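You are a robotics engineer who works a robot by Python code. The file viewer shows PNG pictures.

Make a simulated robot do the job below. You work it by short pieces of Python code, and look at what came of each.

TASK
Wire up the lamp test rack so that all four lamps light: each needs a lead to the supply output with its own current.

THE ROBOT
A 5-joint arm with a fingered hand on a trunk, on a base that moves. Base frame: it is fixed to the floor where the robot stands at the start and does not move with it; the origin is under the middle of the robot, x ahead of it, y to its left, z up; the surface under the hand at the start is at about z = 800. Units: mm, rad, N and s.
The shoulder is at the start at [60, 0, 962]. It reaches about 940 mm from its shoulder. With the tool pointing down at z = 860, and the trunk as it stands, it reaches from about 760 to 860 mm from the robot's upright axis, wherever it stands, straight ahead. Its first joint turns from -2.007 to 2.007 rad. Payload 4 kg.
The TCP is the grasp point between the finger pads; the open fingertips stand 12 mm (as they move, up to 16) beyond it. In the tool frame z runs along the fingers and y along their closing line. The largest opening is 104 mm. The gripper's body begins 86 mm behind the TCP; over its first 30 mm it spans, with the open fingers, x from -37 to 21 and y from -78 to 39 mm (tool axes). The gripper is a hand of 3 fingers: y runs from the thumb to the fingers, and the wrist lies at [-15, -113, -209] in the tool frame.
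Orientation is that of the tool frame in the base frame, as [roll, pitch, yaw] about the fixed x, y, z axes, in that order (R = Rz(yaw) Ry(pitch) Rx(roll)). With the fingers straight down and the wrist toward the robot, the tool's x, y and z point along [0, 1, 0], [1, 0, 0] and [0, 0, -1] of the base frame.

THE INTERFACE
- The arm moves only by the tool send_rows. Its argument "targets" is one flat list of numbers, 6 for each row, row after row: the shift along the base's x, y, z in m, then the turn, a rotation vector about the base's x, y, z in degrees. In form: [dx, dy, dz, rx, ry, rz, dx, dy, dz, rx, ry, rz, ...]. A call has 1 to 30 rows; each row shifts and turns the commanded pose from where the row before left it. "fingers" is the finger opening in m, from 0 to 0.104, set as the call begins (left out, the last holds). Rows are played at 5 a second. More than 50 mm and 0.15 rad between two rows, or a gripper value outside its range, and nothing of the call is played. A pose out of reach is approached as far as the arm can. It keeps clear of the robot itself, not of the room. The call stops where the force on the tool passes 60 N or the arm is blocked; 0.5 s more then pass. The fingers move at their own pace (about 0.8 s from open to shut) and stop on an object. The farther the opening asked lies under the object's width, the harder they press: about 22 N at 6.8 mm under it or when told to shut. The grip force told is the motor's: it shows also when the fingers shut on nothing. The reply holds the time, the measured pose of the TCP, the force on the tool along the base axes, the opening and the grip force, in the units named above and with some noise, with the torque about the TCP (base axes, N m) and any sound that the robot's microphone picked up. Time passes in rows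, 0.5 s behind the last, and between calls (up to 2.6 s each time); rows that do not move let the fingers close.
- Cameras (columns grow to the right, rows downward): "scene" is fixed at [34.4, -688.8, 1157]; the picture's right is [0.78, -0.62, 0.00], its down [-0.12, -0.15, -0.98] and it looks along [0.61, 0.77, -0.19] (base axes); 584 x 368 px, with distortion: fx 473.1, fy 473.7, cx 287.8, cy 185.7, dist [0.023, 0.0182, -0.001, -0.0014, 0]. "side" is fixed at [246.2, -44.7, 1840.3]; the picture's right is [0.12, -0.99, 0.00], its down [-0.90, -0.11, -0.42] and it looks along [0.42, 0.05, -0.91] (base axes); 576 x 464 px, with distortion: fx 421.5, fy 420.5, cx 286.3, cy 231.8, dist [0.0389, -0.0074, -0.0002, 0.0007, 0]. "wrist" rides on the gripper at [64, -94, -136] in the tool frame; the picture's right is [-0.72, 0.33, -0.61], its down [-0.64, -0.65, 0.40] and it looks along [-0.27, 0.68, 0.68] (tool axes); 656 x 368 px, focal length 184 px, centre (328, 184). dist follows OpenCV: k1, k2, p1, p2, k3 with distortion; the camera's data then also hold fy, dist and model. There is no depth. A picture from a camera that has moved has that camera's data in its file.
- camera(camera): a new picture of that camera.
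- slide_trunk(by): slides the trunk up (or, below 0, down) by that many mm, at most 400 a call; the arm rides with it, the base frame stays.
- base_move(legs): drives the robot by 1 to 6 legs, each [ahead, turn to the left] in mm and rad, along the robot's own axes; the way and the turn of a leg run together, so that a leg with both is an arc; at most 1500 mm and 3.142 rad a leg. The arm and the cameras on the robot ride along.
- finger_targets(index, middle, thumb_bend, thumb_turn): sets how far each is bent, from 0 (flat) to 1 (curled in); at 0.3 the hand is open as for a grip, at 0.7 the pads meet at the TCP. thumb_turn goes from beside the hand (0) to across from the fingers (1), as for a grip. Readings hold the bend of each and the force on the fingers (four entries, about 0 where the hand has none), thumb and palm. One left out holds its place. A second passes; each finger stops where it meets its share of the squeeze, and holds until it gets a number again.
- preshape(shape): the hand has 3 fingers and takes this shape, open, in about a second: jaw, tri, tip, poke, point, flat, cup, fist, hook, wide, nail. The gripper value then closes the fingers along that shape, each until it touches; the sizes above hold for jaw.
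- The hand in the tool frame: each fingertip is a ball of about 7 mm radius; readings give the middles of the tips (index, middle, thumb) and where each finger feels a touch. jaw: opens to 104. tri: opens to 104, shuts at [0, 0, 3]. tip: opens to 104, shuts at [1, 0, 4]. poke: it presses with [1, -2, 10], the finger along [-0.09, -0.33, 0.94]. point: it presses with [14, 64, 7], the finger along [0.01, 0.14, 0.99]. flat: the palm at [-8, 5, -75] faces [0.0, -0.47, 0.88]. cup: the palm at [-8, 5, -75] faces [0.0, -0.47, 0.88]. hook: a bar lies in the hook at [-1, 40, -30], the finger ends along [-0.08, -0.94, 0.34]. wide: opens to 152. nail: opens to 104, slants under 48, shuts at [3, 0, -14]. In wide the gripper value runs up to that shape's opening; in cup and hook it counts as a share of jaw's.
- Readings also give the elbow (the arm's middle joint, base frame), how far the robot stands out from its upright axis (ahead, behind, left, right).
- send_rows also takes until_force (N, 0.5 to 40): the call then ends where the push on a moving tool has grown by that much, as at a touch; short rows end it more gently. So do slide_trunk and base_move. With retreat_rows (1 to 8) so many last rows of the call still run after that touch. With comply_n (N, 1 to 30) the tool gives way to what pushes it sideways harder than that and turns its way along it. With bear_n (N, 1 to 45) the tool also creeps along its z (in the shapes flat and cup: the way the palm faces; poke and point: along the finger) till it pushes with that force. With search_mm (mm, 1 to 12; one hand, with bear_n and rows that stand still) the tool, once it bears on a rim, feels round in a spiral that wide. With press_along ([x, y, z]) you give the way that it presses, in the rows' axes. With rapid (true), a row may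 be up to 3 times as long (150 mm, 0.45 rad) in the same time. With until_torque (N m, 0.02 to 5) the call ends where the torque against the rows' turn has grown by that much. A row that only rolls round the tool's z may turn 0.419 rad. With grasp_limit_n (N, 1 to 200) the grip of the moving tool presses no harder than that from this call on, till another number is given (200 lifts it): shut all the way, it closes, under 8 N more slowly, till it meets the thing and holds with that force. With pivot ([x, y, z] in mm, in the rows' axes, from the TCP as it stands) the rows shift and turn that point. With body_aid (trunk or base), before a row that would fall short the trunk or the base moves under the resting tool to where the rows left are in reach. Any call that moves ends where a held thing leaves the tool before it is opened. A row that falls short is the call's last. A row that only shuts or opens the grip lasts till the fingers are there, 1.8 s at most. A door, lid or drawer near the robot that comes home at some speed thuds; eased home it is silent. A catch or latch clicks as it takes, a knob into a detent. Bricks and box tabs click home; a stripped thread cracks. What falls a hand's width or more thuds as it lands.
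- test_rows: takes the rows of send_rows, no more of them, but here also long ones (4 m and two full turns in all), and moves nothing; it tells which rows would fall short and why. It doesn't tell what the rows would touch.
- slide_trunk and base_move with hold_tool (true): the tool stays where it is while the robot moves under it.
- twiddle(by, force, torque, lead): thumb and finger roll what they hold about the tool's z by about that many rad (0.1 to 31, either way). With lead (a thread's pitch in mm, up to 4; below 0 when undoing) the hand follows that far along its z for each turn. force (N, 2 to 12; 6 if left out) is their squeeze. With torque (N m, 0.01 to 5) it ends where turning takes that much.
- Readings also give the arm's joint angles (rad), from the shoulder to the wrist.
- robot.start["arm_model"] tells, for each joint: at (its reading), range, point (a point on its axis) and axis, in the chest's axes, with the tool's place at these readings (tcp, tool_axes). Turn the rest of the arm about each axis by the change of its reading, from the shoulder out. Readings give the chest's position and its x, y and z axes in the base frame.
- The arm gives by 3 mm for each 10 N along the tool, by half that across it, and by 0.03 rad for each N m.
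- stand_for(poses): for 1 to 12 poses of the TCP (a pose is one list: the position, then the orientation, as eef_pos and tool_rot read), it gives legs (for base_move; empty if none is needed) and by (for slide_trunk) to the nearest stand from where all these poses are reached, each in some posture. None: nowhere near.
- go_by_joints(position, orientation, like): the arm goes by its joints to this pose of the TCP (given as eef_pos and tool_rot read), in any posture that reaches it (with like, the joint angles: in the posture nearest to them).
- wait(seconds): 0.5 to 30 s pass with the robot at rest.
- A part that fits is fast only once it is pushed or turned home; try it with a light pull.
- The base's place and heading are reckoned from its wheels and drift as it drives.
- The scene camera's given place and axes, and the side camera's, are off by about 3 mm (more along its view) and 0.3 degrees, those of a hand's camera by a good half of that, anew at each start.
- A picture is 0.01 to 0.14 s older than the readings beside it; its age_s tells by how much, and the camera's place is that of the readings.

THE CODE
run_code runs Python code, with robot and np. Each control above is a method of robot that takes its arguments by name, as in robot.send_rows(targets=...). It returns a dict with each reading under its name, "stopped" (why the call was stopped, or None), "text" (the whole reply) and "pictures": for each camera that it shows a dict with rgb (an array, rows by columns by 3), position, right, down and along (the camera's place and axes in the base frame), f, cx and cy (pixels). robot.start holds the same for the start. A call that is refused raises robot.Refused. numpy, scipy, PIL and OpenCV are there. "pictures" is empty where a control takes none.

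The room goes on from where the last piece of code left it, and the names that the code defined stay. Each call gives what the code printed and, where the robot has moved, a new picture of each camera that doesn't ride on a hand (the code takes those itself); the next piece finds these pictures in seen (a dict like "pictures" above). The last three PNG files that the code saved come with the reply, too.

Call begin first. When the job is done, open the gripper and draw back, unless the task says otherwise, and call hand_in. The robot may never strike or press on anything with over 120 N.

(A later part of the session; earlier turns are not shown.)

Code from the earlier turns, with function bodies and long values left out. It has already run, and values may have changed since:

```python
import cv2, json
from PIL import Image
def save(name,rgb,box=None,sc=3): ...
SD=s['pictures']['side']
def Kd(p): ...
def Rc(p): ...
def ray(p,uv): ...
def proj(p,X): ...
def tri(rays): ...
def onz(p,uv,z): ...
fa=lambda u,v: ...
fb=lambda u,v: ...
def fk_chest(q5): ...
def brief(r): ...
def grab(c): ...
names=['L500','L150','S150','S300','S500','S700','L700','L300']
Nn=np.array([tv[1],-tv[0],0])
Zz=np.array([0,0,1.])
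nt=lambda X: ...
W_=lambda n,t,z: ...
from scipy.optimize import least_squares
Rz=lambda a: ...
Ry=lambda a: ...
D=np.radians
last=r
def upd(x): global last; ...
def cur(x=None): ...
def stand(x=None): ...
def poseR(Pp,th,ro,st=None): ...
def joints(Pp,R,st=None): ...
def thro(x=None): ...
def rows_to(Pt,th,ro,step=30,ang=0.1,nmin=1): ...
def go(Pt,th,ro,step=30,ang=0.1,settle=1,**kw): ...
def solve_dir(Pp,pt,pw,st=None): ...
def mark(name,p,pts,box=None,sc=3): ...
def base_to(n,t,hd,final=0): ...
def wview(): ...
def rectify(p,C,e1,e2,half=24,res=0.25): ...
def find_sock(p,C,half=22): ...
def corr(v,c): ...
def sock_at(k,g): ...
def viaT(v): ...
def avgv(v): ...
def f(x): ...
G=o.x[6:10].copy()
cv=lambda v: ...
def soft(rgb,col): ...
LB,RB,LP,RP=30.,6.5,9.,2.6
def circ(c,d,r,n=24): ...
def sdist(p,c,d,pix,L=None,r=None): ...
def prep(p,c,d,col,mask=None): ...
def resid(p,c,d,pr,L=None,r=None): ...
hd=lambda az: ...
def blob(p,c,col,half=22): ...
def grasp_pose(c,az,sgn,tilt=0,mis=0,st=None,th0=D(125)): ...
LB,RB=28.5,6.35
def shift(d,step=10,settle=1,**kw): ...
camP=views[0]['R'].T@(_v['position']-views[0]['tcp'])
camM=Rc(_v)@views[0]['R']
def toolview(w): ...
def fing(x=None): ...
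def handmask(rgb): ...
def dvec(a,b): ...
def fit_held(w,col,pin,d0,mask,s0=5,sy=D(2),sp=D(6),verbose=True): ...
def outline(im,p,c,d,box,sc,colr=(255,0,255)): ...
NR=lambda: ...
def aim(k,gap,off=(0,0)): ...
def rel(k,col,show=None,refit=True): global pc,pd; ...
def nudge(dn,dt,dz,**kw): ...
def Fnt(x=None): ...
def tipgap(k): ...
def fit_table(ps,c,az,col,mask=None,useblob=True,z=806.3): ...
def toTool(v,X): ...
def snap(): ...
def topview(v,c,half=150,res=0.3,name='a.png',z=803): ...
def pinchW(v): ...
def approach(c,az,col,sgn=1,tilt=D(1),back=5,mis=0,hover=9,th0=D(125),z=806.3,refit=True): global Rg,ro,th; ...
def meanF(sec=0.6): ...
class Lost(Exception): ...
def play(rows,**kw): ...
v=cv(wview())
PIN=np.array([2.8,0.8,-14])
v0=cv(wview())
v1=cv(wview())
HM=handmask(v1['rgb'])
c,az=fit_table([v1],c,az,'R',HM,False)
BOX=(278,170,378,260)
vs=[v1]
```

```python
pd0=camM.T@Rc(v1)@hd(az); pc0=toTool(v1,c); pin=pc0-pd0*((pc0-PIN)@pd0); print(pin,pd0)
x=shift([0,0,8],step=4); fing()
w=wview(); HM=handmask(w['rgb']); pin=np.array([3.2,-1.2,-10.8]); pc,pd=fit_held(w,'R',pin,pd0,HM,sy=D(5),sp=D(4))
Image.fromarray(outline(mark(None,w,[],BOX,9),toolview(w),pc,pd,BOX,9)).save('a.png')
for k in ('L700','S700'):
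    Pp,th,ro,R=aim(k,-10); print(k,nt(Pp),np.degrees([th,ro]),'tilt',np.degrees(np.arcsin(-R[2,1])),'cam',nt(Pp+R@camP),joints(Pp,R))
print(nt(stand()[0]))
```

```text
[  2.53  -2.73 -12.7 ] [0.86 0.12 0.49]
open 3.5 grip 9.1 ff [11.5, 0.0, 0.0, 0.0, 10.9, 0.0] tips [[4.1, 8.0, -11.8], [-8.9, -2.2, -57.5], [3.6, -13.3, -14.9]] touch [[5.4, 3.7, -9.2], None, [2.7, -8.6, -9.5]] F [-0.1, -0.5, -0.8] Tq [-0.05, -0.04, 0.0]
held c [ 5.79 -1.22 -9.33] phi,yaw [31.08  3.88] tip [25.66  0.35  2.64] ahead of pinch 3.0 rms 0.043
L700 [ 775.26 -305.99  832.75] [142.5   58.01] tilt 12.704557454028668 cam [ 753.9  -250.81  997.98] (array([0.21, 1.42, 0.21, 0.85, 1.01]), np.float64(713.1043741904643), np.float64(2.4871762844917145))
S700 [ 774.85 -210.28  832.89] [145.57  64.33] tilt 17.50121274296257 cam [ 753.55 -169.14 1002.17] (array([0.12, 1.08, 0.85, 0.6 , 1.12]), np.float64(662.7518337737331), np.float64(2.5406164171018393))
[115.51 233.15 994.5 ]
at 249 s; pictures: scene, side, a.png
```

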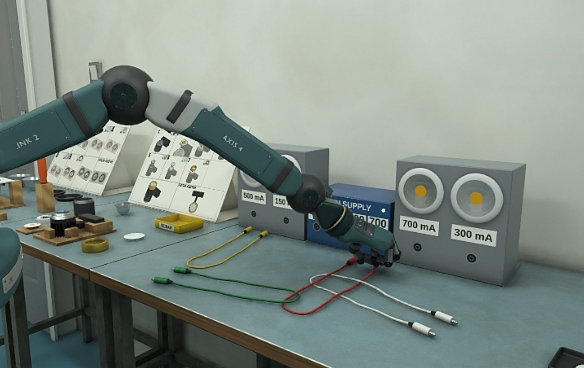

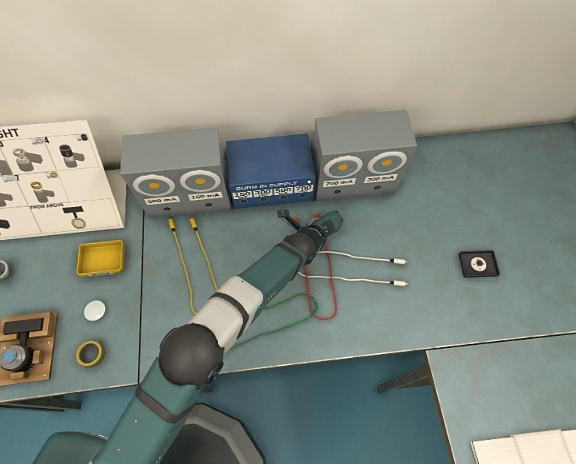

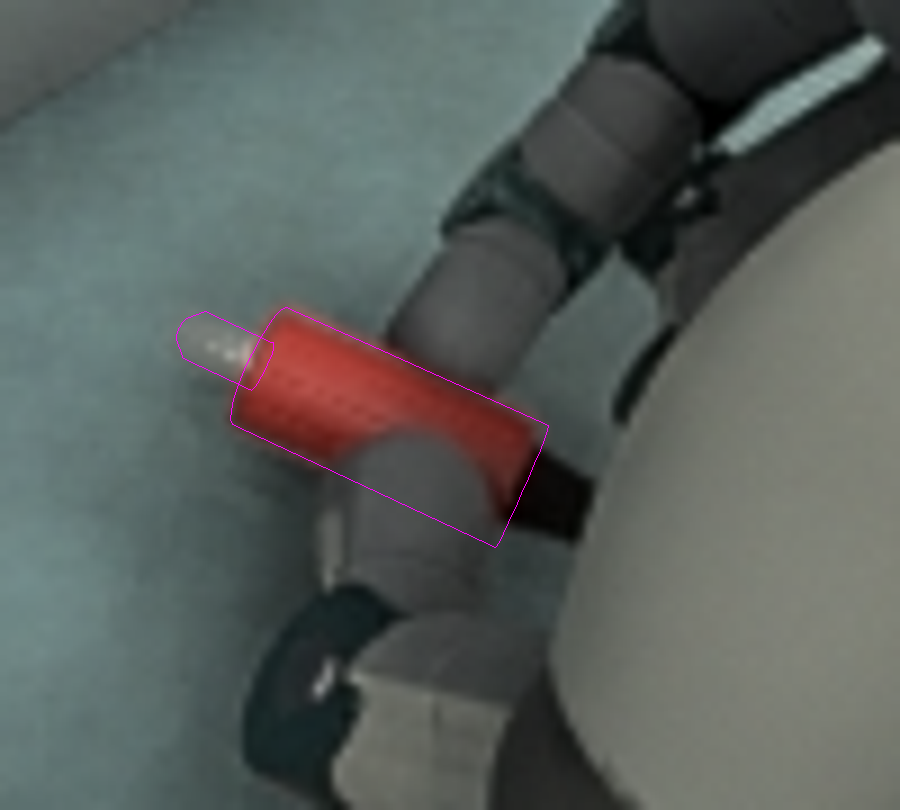

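```python
Pp,th,ro,R=aim('S700',8,(-16,-23)); go(Pp,th,ro,step=6,ang=0.04,settle=2); fing()
F0=meanF(1); print(F0,tipgap('S700'))
vs=[wview()]; pc,pd=fit_held(vs[-1],'R',pin,pd0,HM,sy=D(5),sp=D(4))
try:
    x=nudge(11,0,0,step=0.6,settle=0,until_force=1.5); fing(); print(meanF()-F0,tipgap('S700'))
    vs.append(wview()); fit_held(vs[-1],'R',pin,pd0,HM,sy=D(5),sp=D(4))
    for i in range(4):
        x=nudge(1.0,0,0,settle=1); fing(); F=meanF()-F0; print(F,tipgap('S700'))
        vs.append(wview()); fit_held(vs[-1],'R',pin,pd0,HM,sy=D(5),sp=D(4))
        if -F[0]>6: break
except Lost: vs.append(wview())
tl=[mark(None,u,[],(280,185,355,250),6) for u in vs]; tl+= [tl[0]*0]*(6-len(tl))
Image.fromarray(np.vstack([np.hstack(tl[:3]),np.hstack(tl[3:6])])).save('a.png')
```

```text
go err [ 2.   -0.14 -0.33] [0.1 0. ] F [-1.3, 0.1, -0.8]
open 3.5 grip 8.9 ff [11.4, 0.0, 0.0, 0.0, 11.0, 0.1] tips [[4.1, 8.0, -11.8], [-8.9, -2.2, -57.5], [3.6, -13.3, -14.9]] touch [[5.3, 3.4, -8.8], None, [3.4, -9.0, -10.0]] F [-1.3, 0.1, -0.8] Tq [0.01, 0.03, 0.02]
[-1.87 -0.06  0.1 ] [ 6.17 16.69 23.42]
held c [ 5.71 -1.15 -9.26] phi,yaw [30.44  4.03] tip [25.7   0.48  2.5 ] ahead of pinch 2.9 rms 0.059
STOP stopped in row 12: the force on the tool changed by as much as was asked; the commanded po
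open 3.4 grip 10.7 ff [13.5, 0.0, 0.2, 0.1, 13.2, 0.1] tips [[3.8, 6.8, -11.6], [-8.9, -2.2, -57.5], [3.6, -13.3, -14.9]] touch [[4.4, 2.7, -9.0], None, [2.3, -8.8, -9.4]] F [-0.5, -0.6, -1.1] Tq [0.01, -0.01, 0.05]
[ 0.99  0.68 -0.1 ] [-0.06 16.05 24.07]
held c [ 5.5  -1.18 -9.32] phi,yaw [29.19  4.52] tip [25.73  0.65  1.99] ahead of pinch 2.7 rms 0.067
open 3.4 grip 9.2 ff [12.3, 0.1, 0.0, 0.0, 11.8, 0.1] tips [[3.8, 6.8, -11.6], [-8.9, -2.2, -57.5], [3.6, -13.3, -14.9]] touch [[3.8, 3.0, -10.1], None, [1.6, -9.8, -9.4]] F [-0.4, 0.1, -0.4] Tq [0.04, 0.0, -0.01]
[1.41 0.27 0.2 ] [-0.03 16.14 24.07]
held c [ 5.51 -1.21 -9.37] phi,yaw [29.16  4.03] tip [25.77  0.42  1.93] ahead of pinch 2.7 rms 0.069
open 3.0 grip 20.6 ff [18.1, 0.0, 0.1, 0.0, 17.3, 0.0] tips [[2.8, 8.4, -12.0], [-8.9, -2.2, -57.5], [2.4, -13.8, -14.9]] touch [[4.6, 3.3, -9.0], None, [3.8, -9.3, -9.1]] F [-2.4, -0.4, -0.8] Tq [0.01, 0.01, -0.02]
[-1.87 -0.06 -0.9 ] [-0.25 16.51 22.17]
held c [ 5.2  -1.12 -9.6 ] phi,yaw [30.1   3.12] tip [25.29  0.14  2.04] ahead of pinch 2.3 rms 0.072
open 2.9 grip 20.0 ff [20.0, 0.0, 0.1, 0.1, 19.6, 0.1] tips [[4.4, 7.8, -12.4], [-8.9, -2.2, -57.5], [2.4, -13.8, -14.9]] touch [[4.0, 3.1, -8.0], None, [3.7, -9.3, -9.2]] F [-4.7, -1.2, -1.2] Tq [0.03, -0.05, 0.01]
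[-4.73  0.85 -0.6 ] [-0.3  16.72 22.37]
held c [ 5.12 -1.1  -9.66] phi,yaw [30.19  2.91] tip [25.19  0.09  2.01] ahead of pinch 2.2 rms 0.075
open 2.9 grip 19.9 ff [19.8, 0.1, 0.0, 0.1, 19.8, 0.0] tips [[3.4, 6.7, -11.3], [-8.9, -2.2, -57.5], [2.4, -13.8, -14.9]] touch [[4.3, 3.2, -9.0], None, [3.1, -9.1, -8.9]] F [-7.1, -1.5, -1.1] Tq [0.02, -0.05, 0.02]
[-5.96 -0.81 -1.6 ] [-1.2  16.84 23.79]
held c [  4.43  -1.26 -10.22] phi,yaw [27.74  3.07] tip [24.98 -0.02  0.58] ahead of pinch 1.4 rms 0.085
at 263 s; pictures: scene, side, a.png
```

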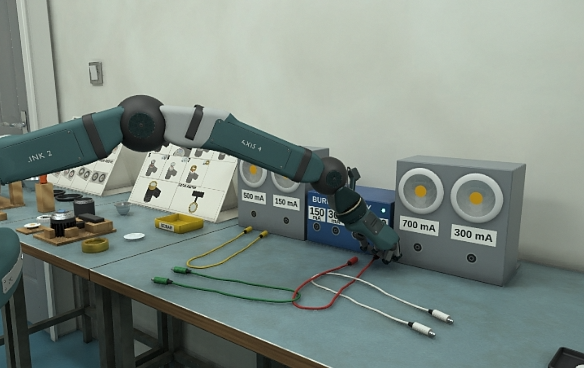

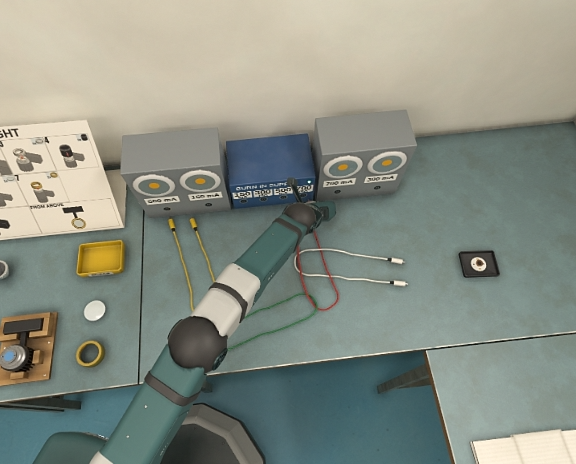

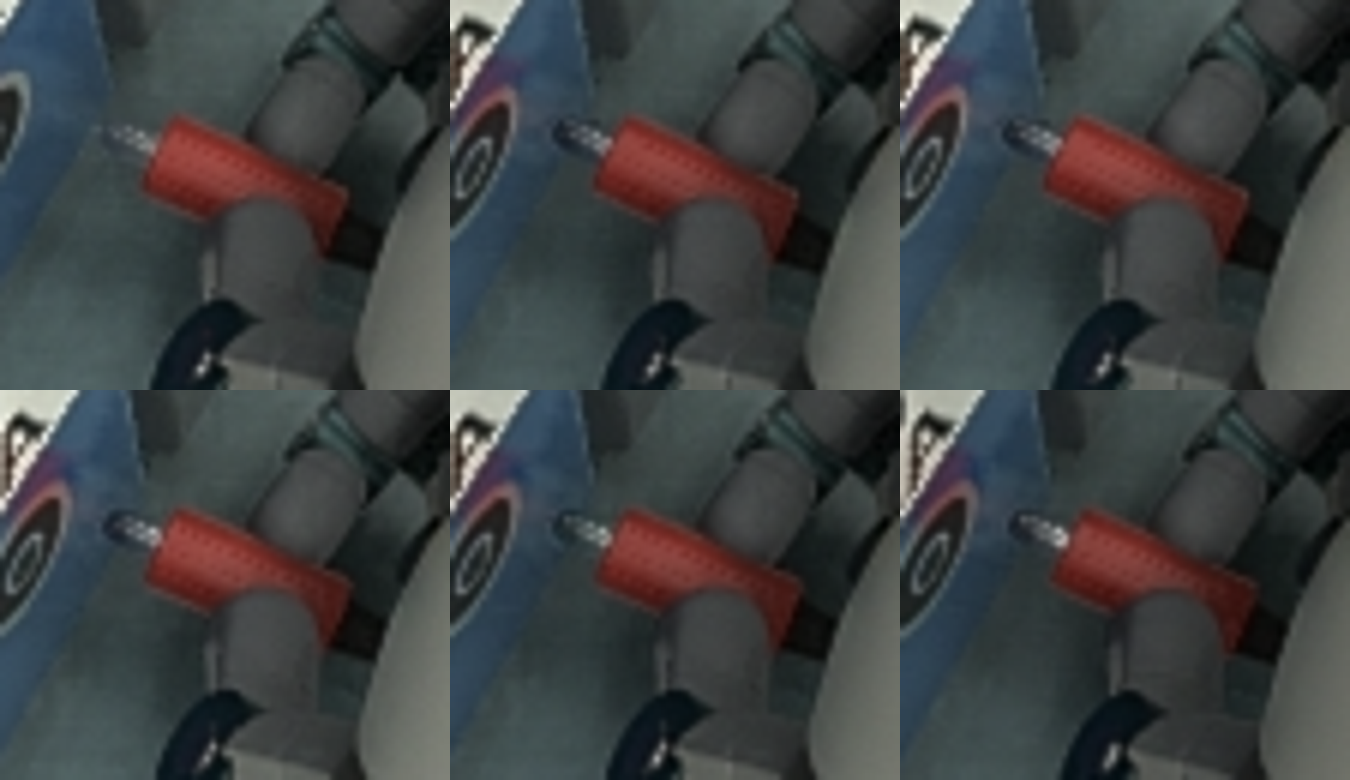

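```python
nudge(-6,0,0,step=3); nudge(-22,0,18,step=6); fing()
p_before=cur()[0]
x=upd(robot.base_move(legs=[[0,-0.44],[35,0]],hold_tool=True)); print(x['stopped'],cur()[0]-p_before); fing()
xx,yy,h=last['robot x, y, heading']; print(nt([xx,yy,0]),np.degrees(h)-13.48,nt(stand()[0]))
w=wview(); pc,pd=fit_held(w,'R',pin,pd0,HM,sy=D(5),sp=D(4))
Pp,th,ro,R=aim('L700',-10); print(joints(Pp,R))
mark('a.png',cv(w),[sock_at(k,G) for k in names],None,2.3);
```

```text
open 2.3 grip 9.0 ff [11.1, 0.0, 0.0, 0.1, 10.8, 0.0] tips [[3.3, 7.0, -11.7], [-8.0, -2.4, -58.4], [3.6, -13.7, -14.9]] touch [[3.0, 2.6, -10.2], None, [2.0, -9.2, -11.9]] F [-0.4, 0.6, -0.4] Tq [0.01, 0.01, 0.02]
None [-0.7 -1.8  0.5]
open 2.8 grip 9.0 ff [12.0, 0.0, 0.0, 0.0, 11.5, 0.1] tips [[3.3, 7.0, -11.7], [-8.0, -2.4, -58.4], [3.6, -13.7, -14.9]] touch [[2.8, 2.4, -11.2], None, [2.5, -9.0, -12.4]] F [-0.3, -1.0, 0.1] Tq [-0.03, -0.01, 0.01]
[ 65.69 261.59   0.  ] -41.325748843358014 [110.04 223.98 993.4 ]
held c [ 4.99 -1.47 -9.45] phi,yaw [29.38  4.48] tip [25.19  0.35  1.92] ahead of pinch 2.2 rms 0.078
(array([-0.  ,  1.41,  0.21,  0.89,  1.01]), np.float64(718.6802820974302), np.float64(2.5197197752167413))
at 268 s; pictures: scene, side, a.png
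```

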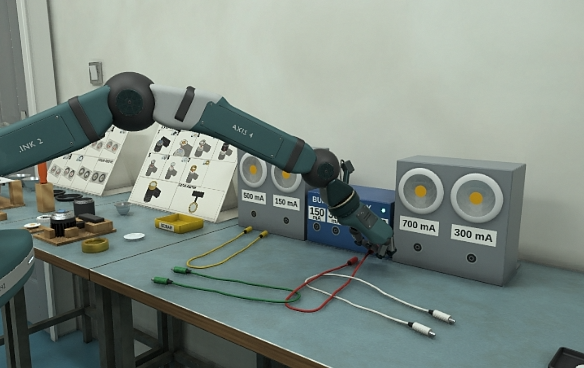

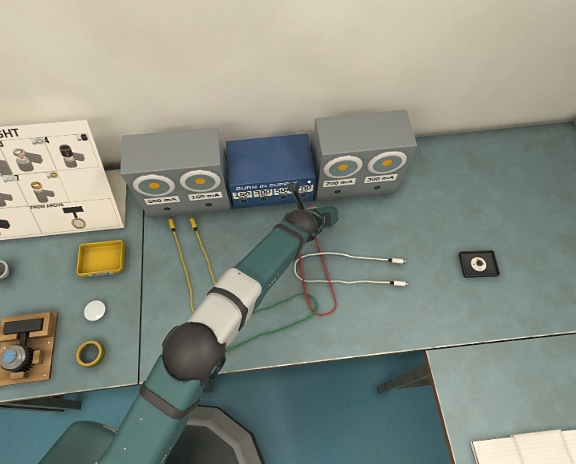

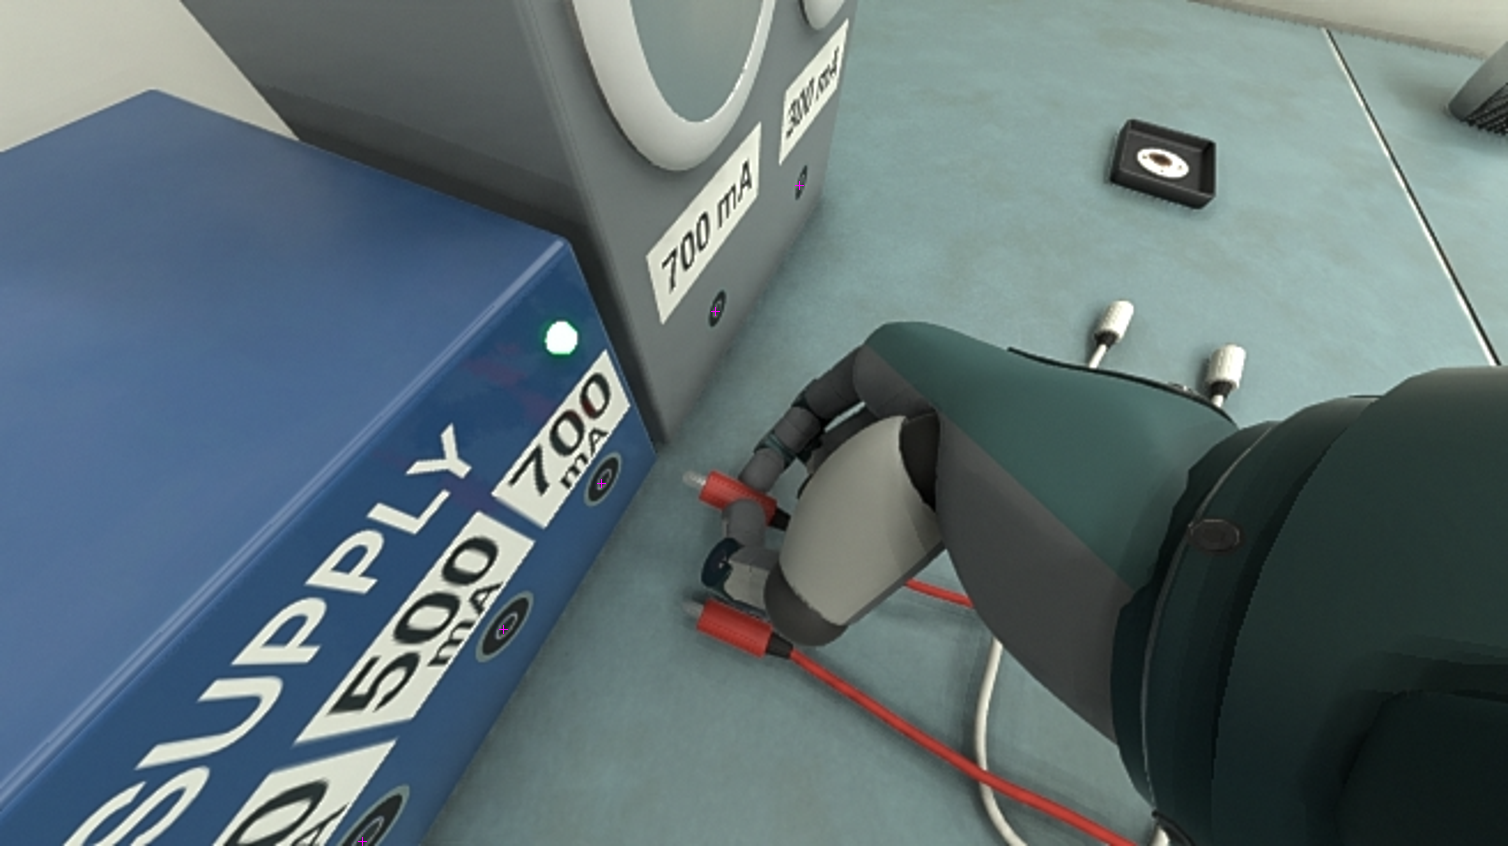

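```python
print(x['text'])
```

```text
time_s: 267.7
eef_pos: [771.8, -49.1, 826.8]
tool_rot: [-2.811, -0.541, 0.127]
contact_force: [-0.3, -1.0, 0.1]
torque: [-0.03, -0.01, 0.01]
opening: 2.8
finger_force: 9.0
shape: nail
bend: [0.75, 1.0, 0.5, 1.0]
finger forces: [12.0, 0.0, 0.0, 0.0, 11.5, 0.1]
fingertips: [[3.3, 7.0, -11.7], [-8.0, -2.4, -58.4], [3.6, -13.7, -14.9]]
touch: [[2.8, 2.4, -11.2], -, [2.5, -9.0, -12.4]]
joint angles: [-0.047, 1.0, 0.0, 1.031, 0.0, 0.492, 1.094]
elbow: [330.5, 112.9, 1146.9]
trunk travel left (down, up): [-507.0, 483.0]
robot x, y, heading: [2.9, 269.7, -0.486]
stands out: [867.0, 286.0, 326.0, 326.0]
chest position: [1.7, 271.4, 993.4]
chest axes: [[0.8849, -0.4657, -0.0002], [0.4657, 0.8849, -0.0002], [0.0003, 0.0001, 1.0]]
cut short: leg 1
at 268 s; pictures: none, as the robot has not moved
```

```python
def basent():
    xx,yy,h=last['robot x, y, heading']; return np.r_[nt([xx,yy,0])[:2],np.degrees(h)-13.48]
def keep(Pk,dk):
    th,ro=solve_dir(Pk,pd,dk); play(rows_to(Pk,th,ro,8,0.04)+[[0]*6])
def held_leg(ahead,turn,Pk,dk,maxit=8):
    x0,y0,h0=last['robot x, y, heading']
    for i in range(maxit):
        xx,yy,h=last['robot x, y, heading']
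        ra=ahead-((xx-x0)*np.cos(h0)+(yy-y0)*np.sin(h0)) if ahead else 0; rt=turn-(h-h0) if turn else 0
        if abs(ra)<6 and abs(rt)<0.035: break
        x=upd(robot.base_move(legs=[[float(ra),float(rt)]],hold_tool=True))
        print(basent(),'tool moved',(cur()[0]-Pk).round(1),x['stopped'],x['text'].splitlines()[-1][:60])
        if x['stopped']: raise Lost(x['stopped'])
        keep(Pk,dk)
Pk=cur()[0]-15*Nn; dk=NR(); keep(Pk,dk)
held_leg(-40,0,Pk,dk)
held_leg(0,D(-65-basent()[2]),Pk,dk)
b=basent(); L=(77-b[0])/np.cos(D(b[2])); print(b,L)
held_leg(min(L,115),0,Pk,dk); fing(); print(nt(stand()[0]))
Pp,th,ro,R=aim('L700',-10); print(joints(Pp,R))
```

```text
[ 34.44 287.39 -41.15] tool moved [ 1.7 -1.1  1.5] None chest axes: [[0.8841, -0.4672, 0.0], [0.4672, 0.8841, -0.000
[ 39.52 291.   -57.2 ] tool moved [-4.8 -9.3 -0.9] None cut short: leg 1
[ 31.5  290.15 -64.76] tool moved [-1.6 -0.7  0.5] None chest axes: [[0.6231, -0.7821, 0.0001], [0.7821, 0.6231, -0.
[ 31.5  290.15 -64.65] 106.25143648766668
[ 47.47 261.95 -64.76] tool moved [-0.4 -0.3  0.8] None cut short: leg 1
[ 59.37 232.26 -64.76] tool moved [0.1 2.1 0.1] None cut short: leg 1
[ 73.84 206.37 -64.82] tool moved [-2.2  0.1  0.4] None cut short: leg 1
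[ 79.86 198.04 -64.93] tool moved [0.4 0.5 0.5] None chest axes: [[0.6233, -0.782, -0.0002], [0.782, 0.6233, -0.0
open 3.4 grip 9.2 ff [10.3, 0.0, 0.0, 0.0, 10.6, 0.0] tips [[3.6, 6.5, -13.0], [-7.7, -2.0, -58.8], [2.8, -14.7, -13.7]] touch [[2.4, 1.9, -10.4], None, [1.9, -9.0, -12.1]] F [-0.6, -0.4, 0.2] Tq [-0.01, 0.02, 0.02]
[102.97 143.43 993.7 ]
(array([-0.5 ,  1.19,  0.64,  0.74,  1.11]), np.float64(682.3549268084037), np.float64(2.5647335023558027))
at 285 s; pictures: scene, side
```

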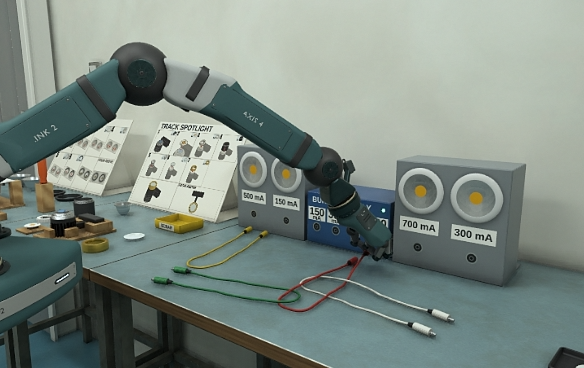

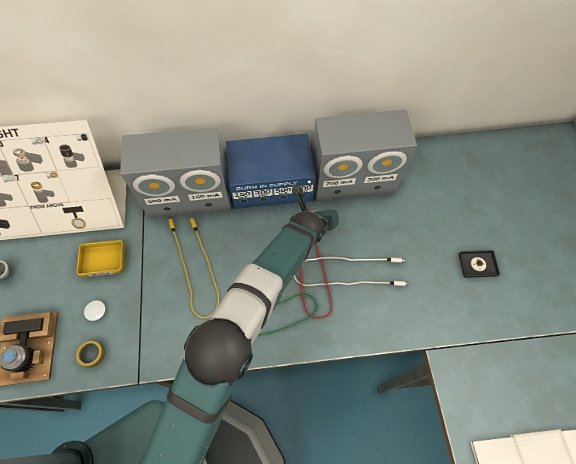

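```python
save('a.png',seen['scene']['rgb'],(0,180,220,368),5); save('b.png',seen['side']['rgb'],(0,330,300,464),5)
print(last['stands out'],last['chest position'])
for uv in [(165,402),(150,402),(75,452)]:
    print([nt(onz(SD,uv,z)).round(0) for z in (800,850,900)])
```

```text
[713.0, 286.0, 420.0, 326.0] [29.3, 210.4, 993.7]
[array([316., 167., 800.]), array([312., 154., 850.]), array([308., 141., 900.])]
[array([320., 201., 800.]), array([316., 186., 850.]), array([311., 172., 900.])]
[array([240., 358., 800.]), array([239., 336., 850.]), array([239., 313., 900.])]
at 285 s; pictures: a.png, b.png
```

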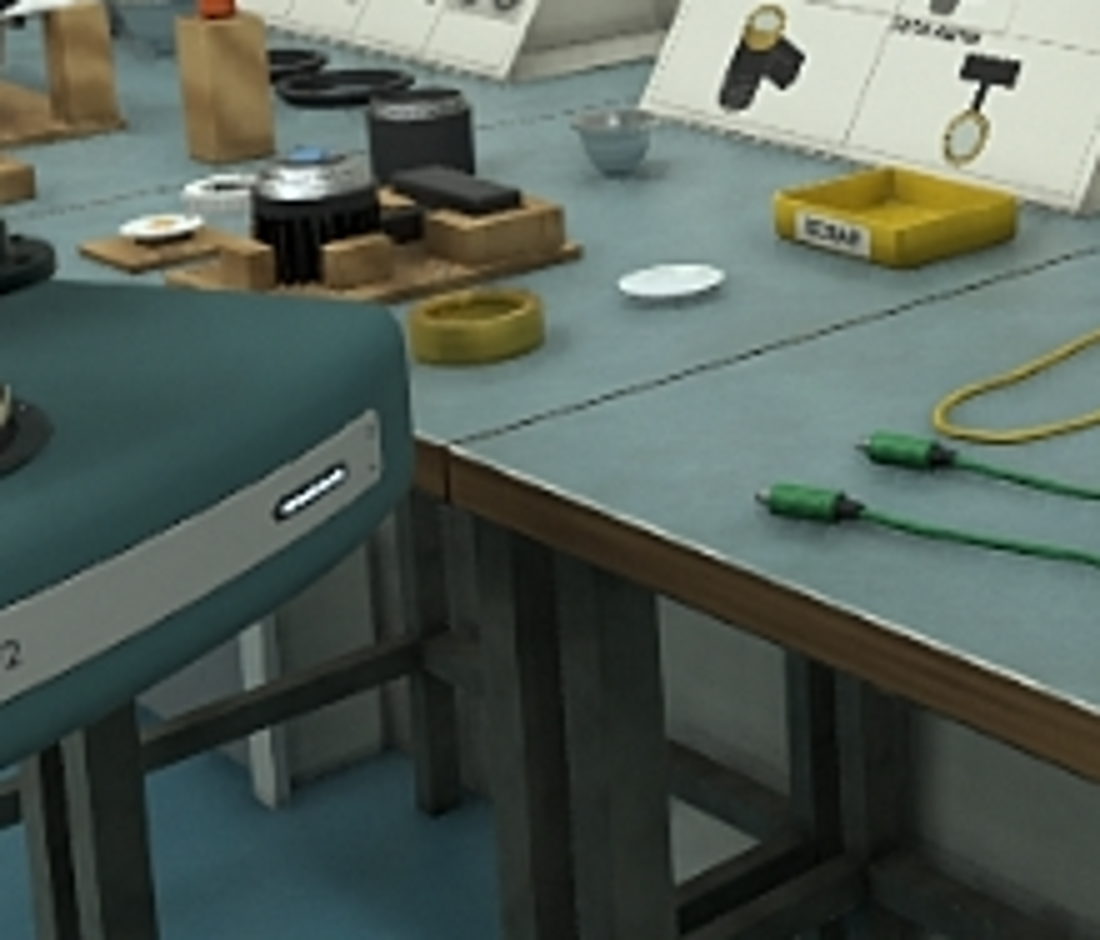

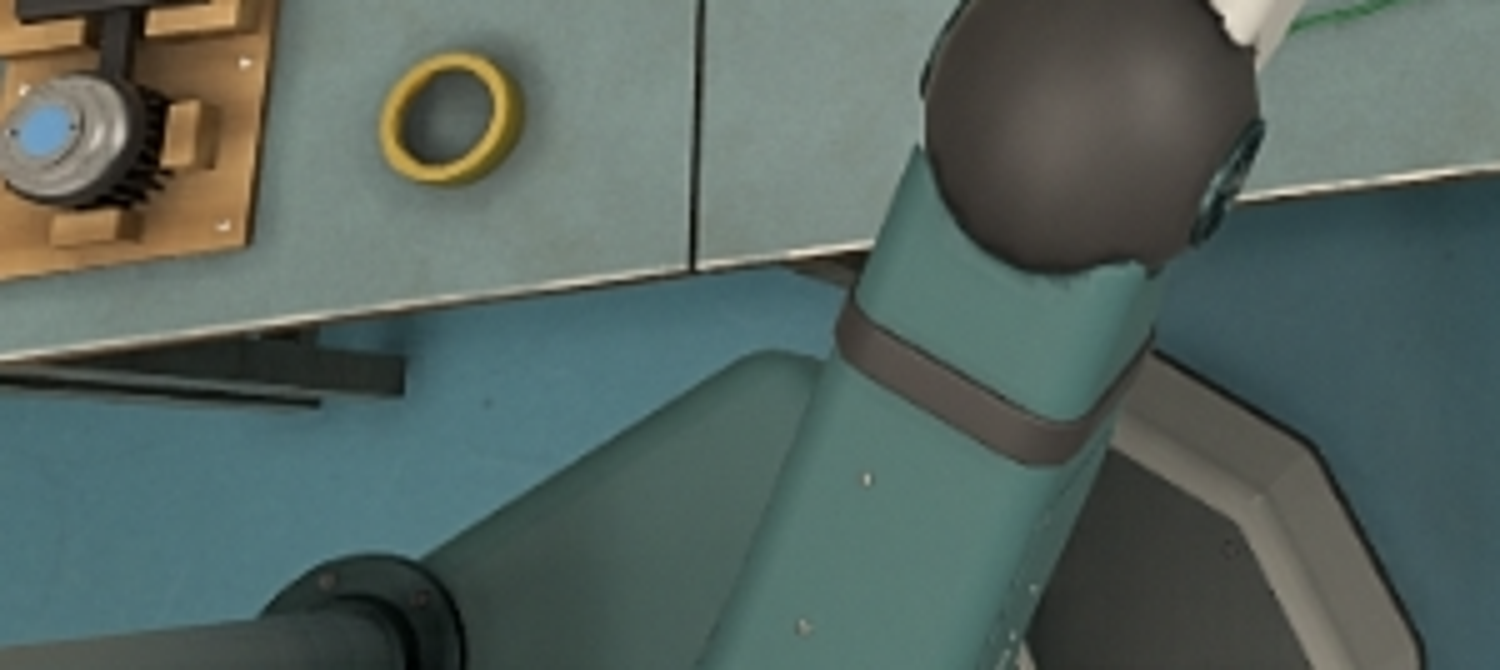

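```python
def register(ws,keys,half=28,maxd=380,prior=(10,10,1.5,15),show='a.png'):
    global G
    ob=[];tl=[]
    for w in ws:
        v=cv(w)
        for k in keys:
            C=sock_at(k,G)
            if np.linalg.norm(C-v['position'])>maxd: continue
            f=find_sock(v,C,half)
            if f is None or f[2]<0.5: continue
            ob.append((v,k,f[1],id(w))); im=f[3].copy(); cv2.drawMarker(im,f[4],(255,0,255),cv2.MARKER_CROSS,8,1); cv2.putText(im,k,(2,14),0,0.5,(255,255,0)); tl.append(im)
    ids=sorted({o_[3] for o_ in ob}); G0=G.copy()
    def f(x):
        e=[(proj(corr(v,np.r_[x[4+6*ids.index(i):10+6*ids.index(i)]]),sock_at(k,x[:4]))[0]-uv)/0.2 for v,k,uv,i in ob]
        return np.r_[np.concatenate(e),(x[:4]-G0)/prior,(x[4:].reshape(-1,6)/[.5,.5,.5,1,1,1]).ravel()]
    o=least_squares(f,np.r_[G,np.zeros(6*len(ids))],loss='soft_l1',f_scale=2); G=o.x[:4].copy()
    print('G',G,'n',len(ob),'res',(o.fun[:2*len(ob)]*0.2).round(1))
    if show:
        tl+=[tl[0]*0]*(-len(tl)%6); Image.fromarray(np.vstack([np.hstack(tl[i:i+6]) for i in range(0,len(tl),6)])).save(show)
ws=[wview()]; register(ws,names,32)
Pp,th,ro,R=aim('L700',35); go(Pp,th,ro,step=8,ang=0.04,settle=2); fing()
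ws.append(wview()); register(ws,names,20)
mark('b.png',cv(ws[-1]),[sock_at(k,G) for k in names],None,2.3);
```

```text
G [-11.22  -5.99   4.05  -2.27] n 5 res [ 0.1 -0.1  0.   0.  -0.3  0.3 -0.1  0.   0.2 -0.4]
go err [0.76 0.23 0.32] [0.16 0.05] F [0.9, 0.1, -1.7]
open 3.4 grip 8.9 ff [10.2, 0.0, 0.1, 0.0, 10.4, 0.0] tips [[3.6, 6.5, -13.0], [-7.7, -2.0, -58.8], [2.8, -14.7, -13.7]] touch [[3.1, 1.5, -11.3], None, [2.2, -8.8, -12.0]] F [0.9, 0.1, -1.7] Tq [-0.01, -0.04, -0.02]
G [-11.24  -5.78   3.98  -3.8 ] n 8 res [ 0.1 -0.1 -0.1  0.2 -0.2  0.2  0.1 -0.2  0.   0.  -0.   0.1  0.1 -0.1 -0.1 -0. ]
at 288 s; pictures: scene, side, a.png, b.png
```

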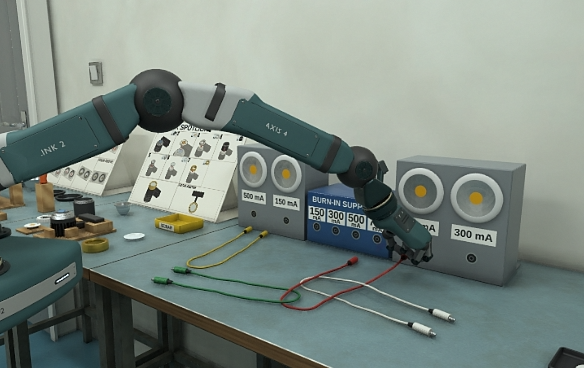

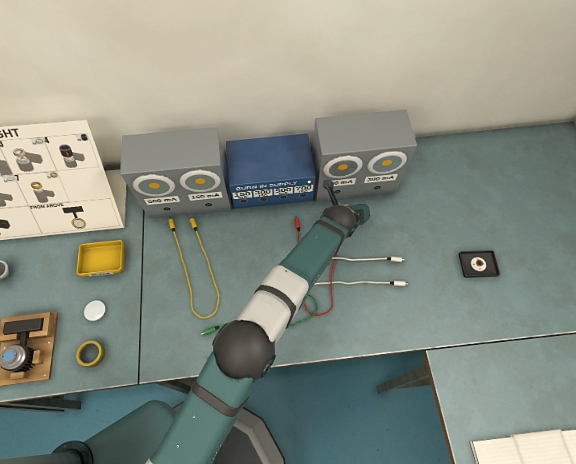

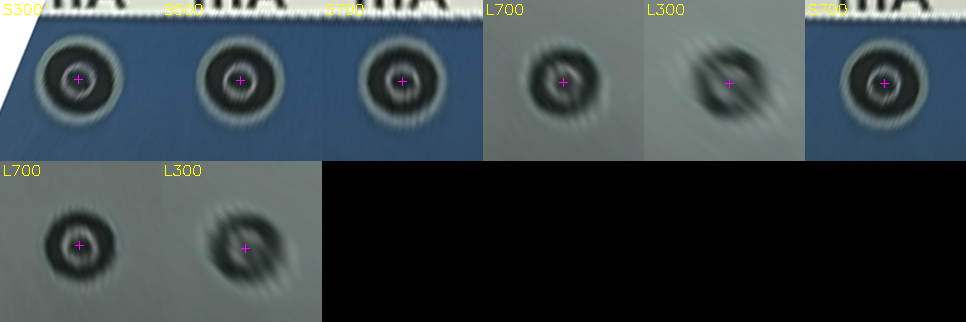

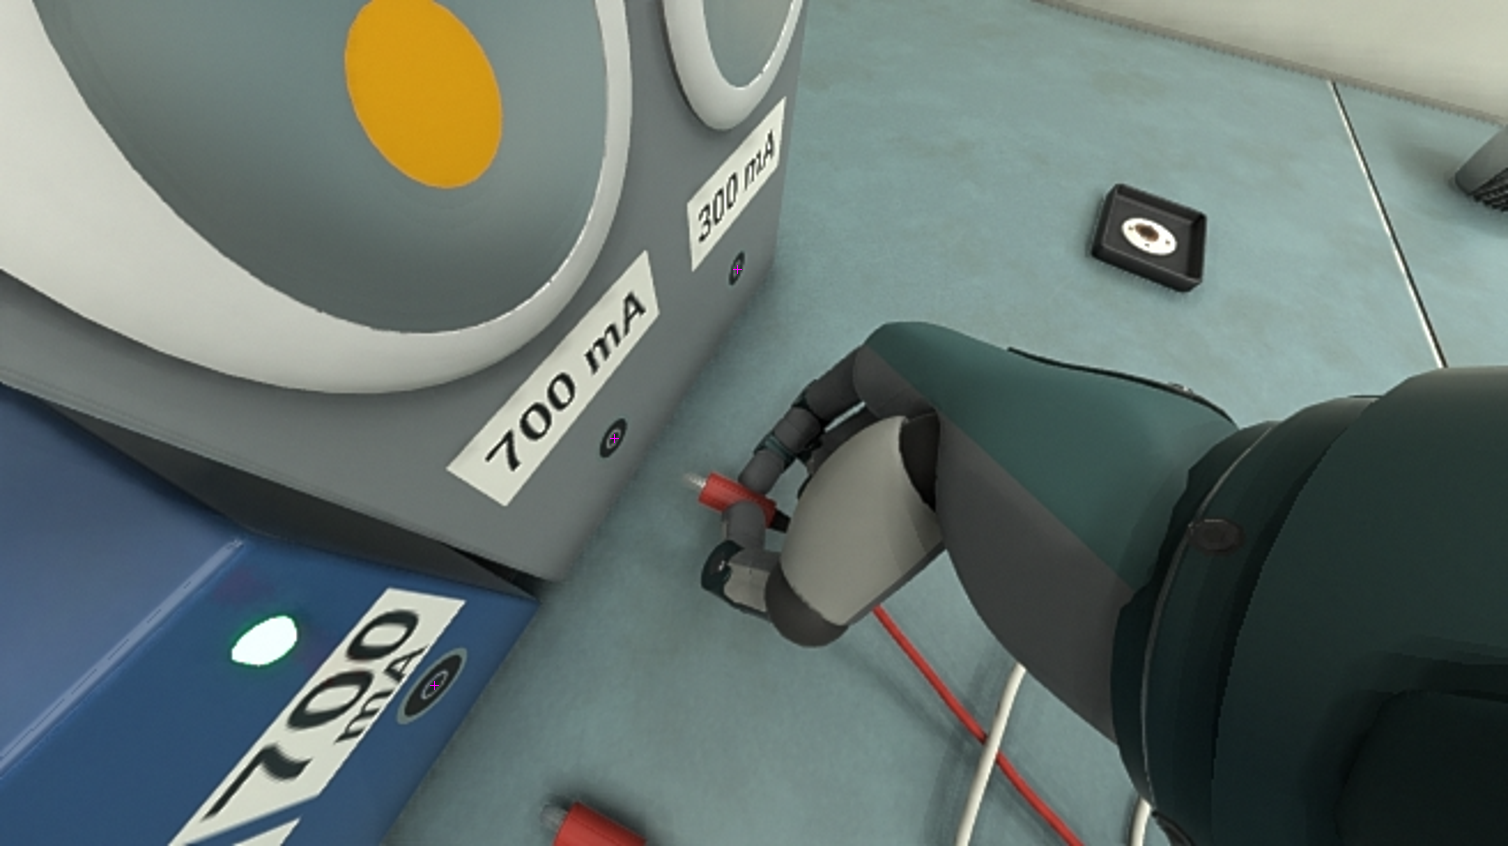

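```python
def touchpin(n=4):
    T=[]
    for i in range(n):
        x=upd(robot.wait(seconds=0.5)); t=x.get('touch')
        if t and t[0] and t[2]: T.append((np.array(t[0])+t[2])/2)
    return np.mean(T,0)+[0,2,0.75]
def rel(k,col,show=None,refit=True):
    global pc,pd
    if last['opening']<0.8: raise Lost('empty')
    w=wview(); v=cv(w)
    if refit: pc,pd=fit_held(w,col,pin,pd0,HM,verbose=False,sy=D(5),sp=D(4))
    Sp=sock_at(k,G); f=find_sock(v,Sp,16); o,u=ray(v,f[1]); S=o+u*((Sp-o)@u)
    Rw=Rc(v).T@camM; toW=lambda X:v['position']+Rw@(X-camP)
    tip=toW(pc+pd*(LB/2+LP)); n=NR(); t=np.cross(Zz,n); e=S-tip; dw=Rw@pd
    print('gap %.1f  sock-tip t %.1f z %.1f | pred err %s sc %.2f | yaw %.1f pitch %.1f | tip tool %s'%(e@n,e@t,e[2],(S-Sp).round(1),f[2],np.degrees(dw@t),np.degrees(dw[2]),(pc+pd*(LB/2+LP)).round(1)))
    if show: Image.fromarray(outline(mark(None,v,[S],(268,170,368,250),10),toolview(w),pc,pd,(268,170),10)).save(show)
    return e@n,e@t,e[2]
pin=touchpin(); print(pin)
rel('L700','R')
Pp,th,ro,R=aim('L700',14); go(Pp,th,ro,step=6,ang=0.04,settle=2)
g_,et,ez=rel('L700','R'); nudge(g_-6,et,ez,step=4,settle=2)
g_,et,ez=rel('L700','R','a.png')
if np.hypot(et,ez)>0.7: nudge(0,et,ez,settle=2); g_,et,ez=rel('L700','R','a.png')
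F0=meanF(1); print(F0,tipgap('L700'))
x=nudge(g_+7,0,0,step=0.7,settle=0,until_force=3); fing(); print(meanF()-F0,tipgap('L700'))
rel('L700','R','b.png');
```

```text
[  2.45  -1.36 -10.84]
gap 34.6  sock-tip t -0.9 z -0.6 | pred err [-0.1  0.3 -0.1] sc 0.67 | yaw 0.5 pitch 1.8 | tip tool [25.3 -0.7  1.8]
go err [-1.48 -0.36  0.59] [-0.08 -0.23] F [-0.6, 0.4, 0.7]
gap 16.0  sock-tip t -0.4 z -0.2 | pred err [0.4 0.  0.2] sc 0.71 | yaw -0.0 pitch -0.1 | tip tool [25.2 -0.6  1.9]
gap 5.1  sock-tip t 0.6 z 0.2 | pred err [-1.1 -0.4 -0.2] sc 0.68 | yaw 0.1 pitch -0.3 | tip tool [25.2 -0.6  1.9]
[0.  0.  0.6] [ 5.95  1.6  -0.54]
STOP stopped in row 11: the force on the tool changed by as much as was asked; the commanded po
open 2.4 grip 14.1 ff [15.6, 0.0, 0.0, 0.0, 13.9, 0.0] tips [[4.3, 8.4, -11.6], [-9.1, -1.6, -59.0], [2.3, -12.6, -14.8]] touch [[3.4, 3.3, -8.3], None, [0.7, -8.8, -9.7]] F [-0.2, -1.5, -1.2] Tq [0.03, 0.03, -0.04]
[-0.15  0.24 -0.7 ] [-1.32 -0.09  0.56]
gap -1.3  sock-tip t 1.2 z 2.1 | pred err [-0.7  0.5 -0.3] sc 0.71 | yaw -2.1 pitch -1.8 | tip tool [24.6  1.   1.8]
at 298 s; pictures: scene, side, a.png, b.png
```

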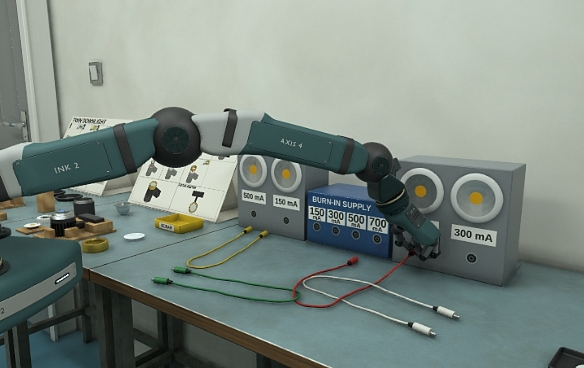

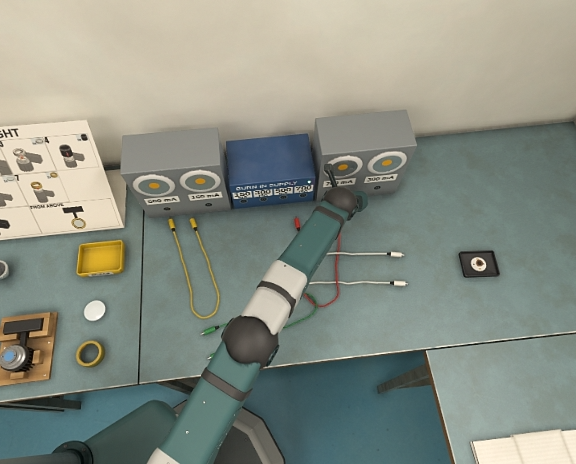

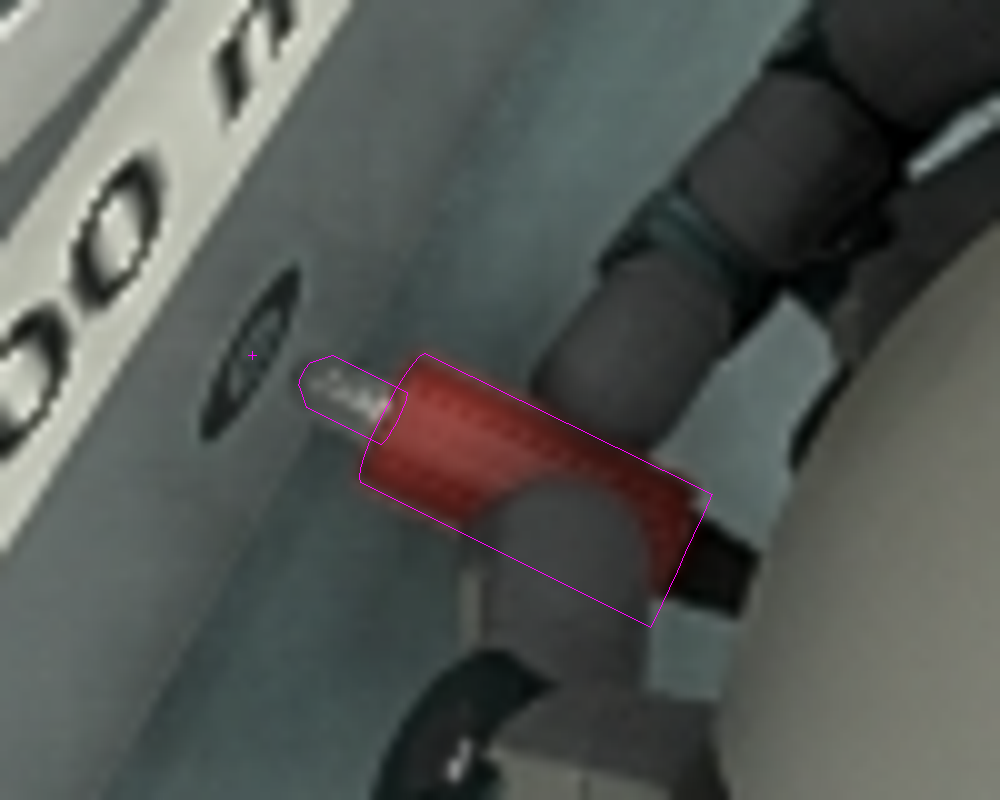

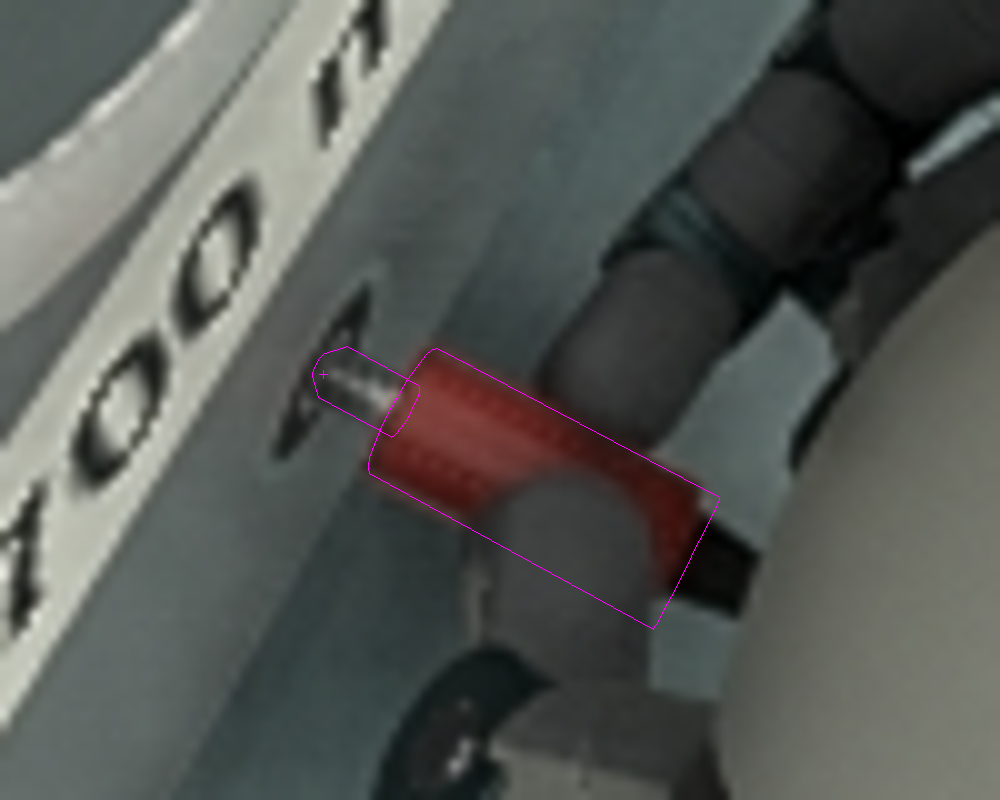

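```python
tl=[]
for i in range(5):
    x=nudge(1.0,0,0,settle=1); F=meanF(1)-F0; print('F',F,'grip',last['finger_force'],last.get('touch'),[l for l in x['text'].splitlines() if 'sound' in l or 'click' in l])
    rel('L700','R','t.png'); tl.append(np.array(Image.open('t.png').crop((200,200,800,700)).resize((500,417))))
    if -F[0]>5.5: break
tl+= [tl[0]*0]*(6-len(tl))
Image.fromarray(np.vstack([np.hstack(tl[:3]),np.hstack(tl[3:6])])).save('a.png')
import os; os.remove('t.png')
```

```text
F [-3.53 -2.35 -2.7 ] grip 20.5 [[3.0, 3.4, -8.6], None, [1.0, -9.7, -9.3]] []
gap -1.6  sock-tip t 1.0 z 2.2 | pred err [-0.5 -1.   0.1] sc 0.66 | yaw -0.6 pitch -0.7 | tip tool [24.5  0.4  1.2]
F [-3.29 -2.2  -2.  ] grip 19.6 [[3.6, 3.2, -8.2], None, [1.0, -9.1, -10.2]] []
gap -1.6  sock-tip t 0.9 z 2.3 | pred err [-0.4 -1.1  0.1] sc 0.67 | yaw -0.6 pitch -0.9 | tip tool [24.4  0.4  1.3]
F [-7.64 -1.9  -0.8 ] grip 20.0 [[3.0, 3.2, -7.8], None, [-0.1, -8.0, -9.9]] []
gap -1.6  sock-tip t 0.9 z 1.5 | pred err [-0.5  0.4 -0.2] sc 0.57 | yaw 1.5 pitch 0.2 | tip tool [24.3 -0.5  0.9]
at 303 s; pictures: scene, side, a.png
```

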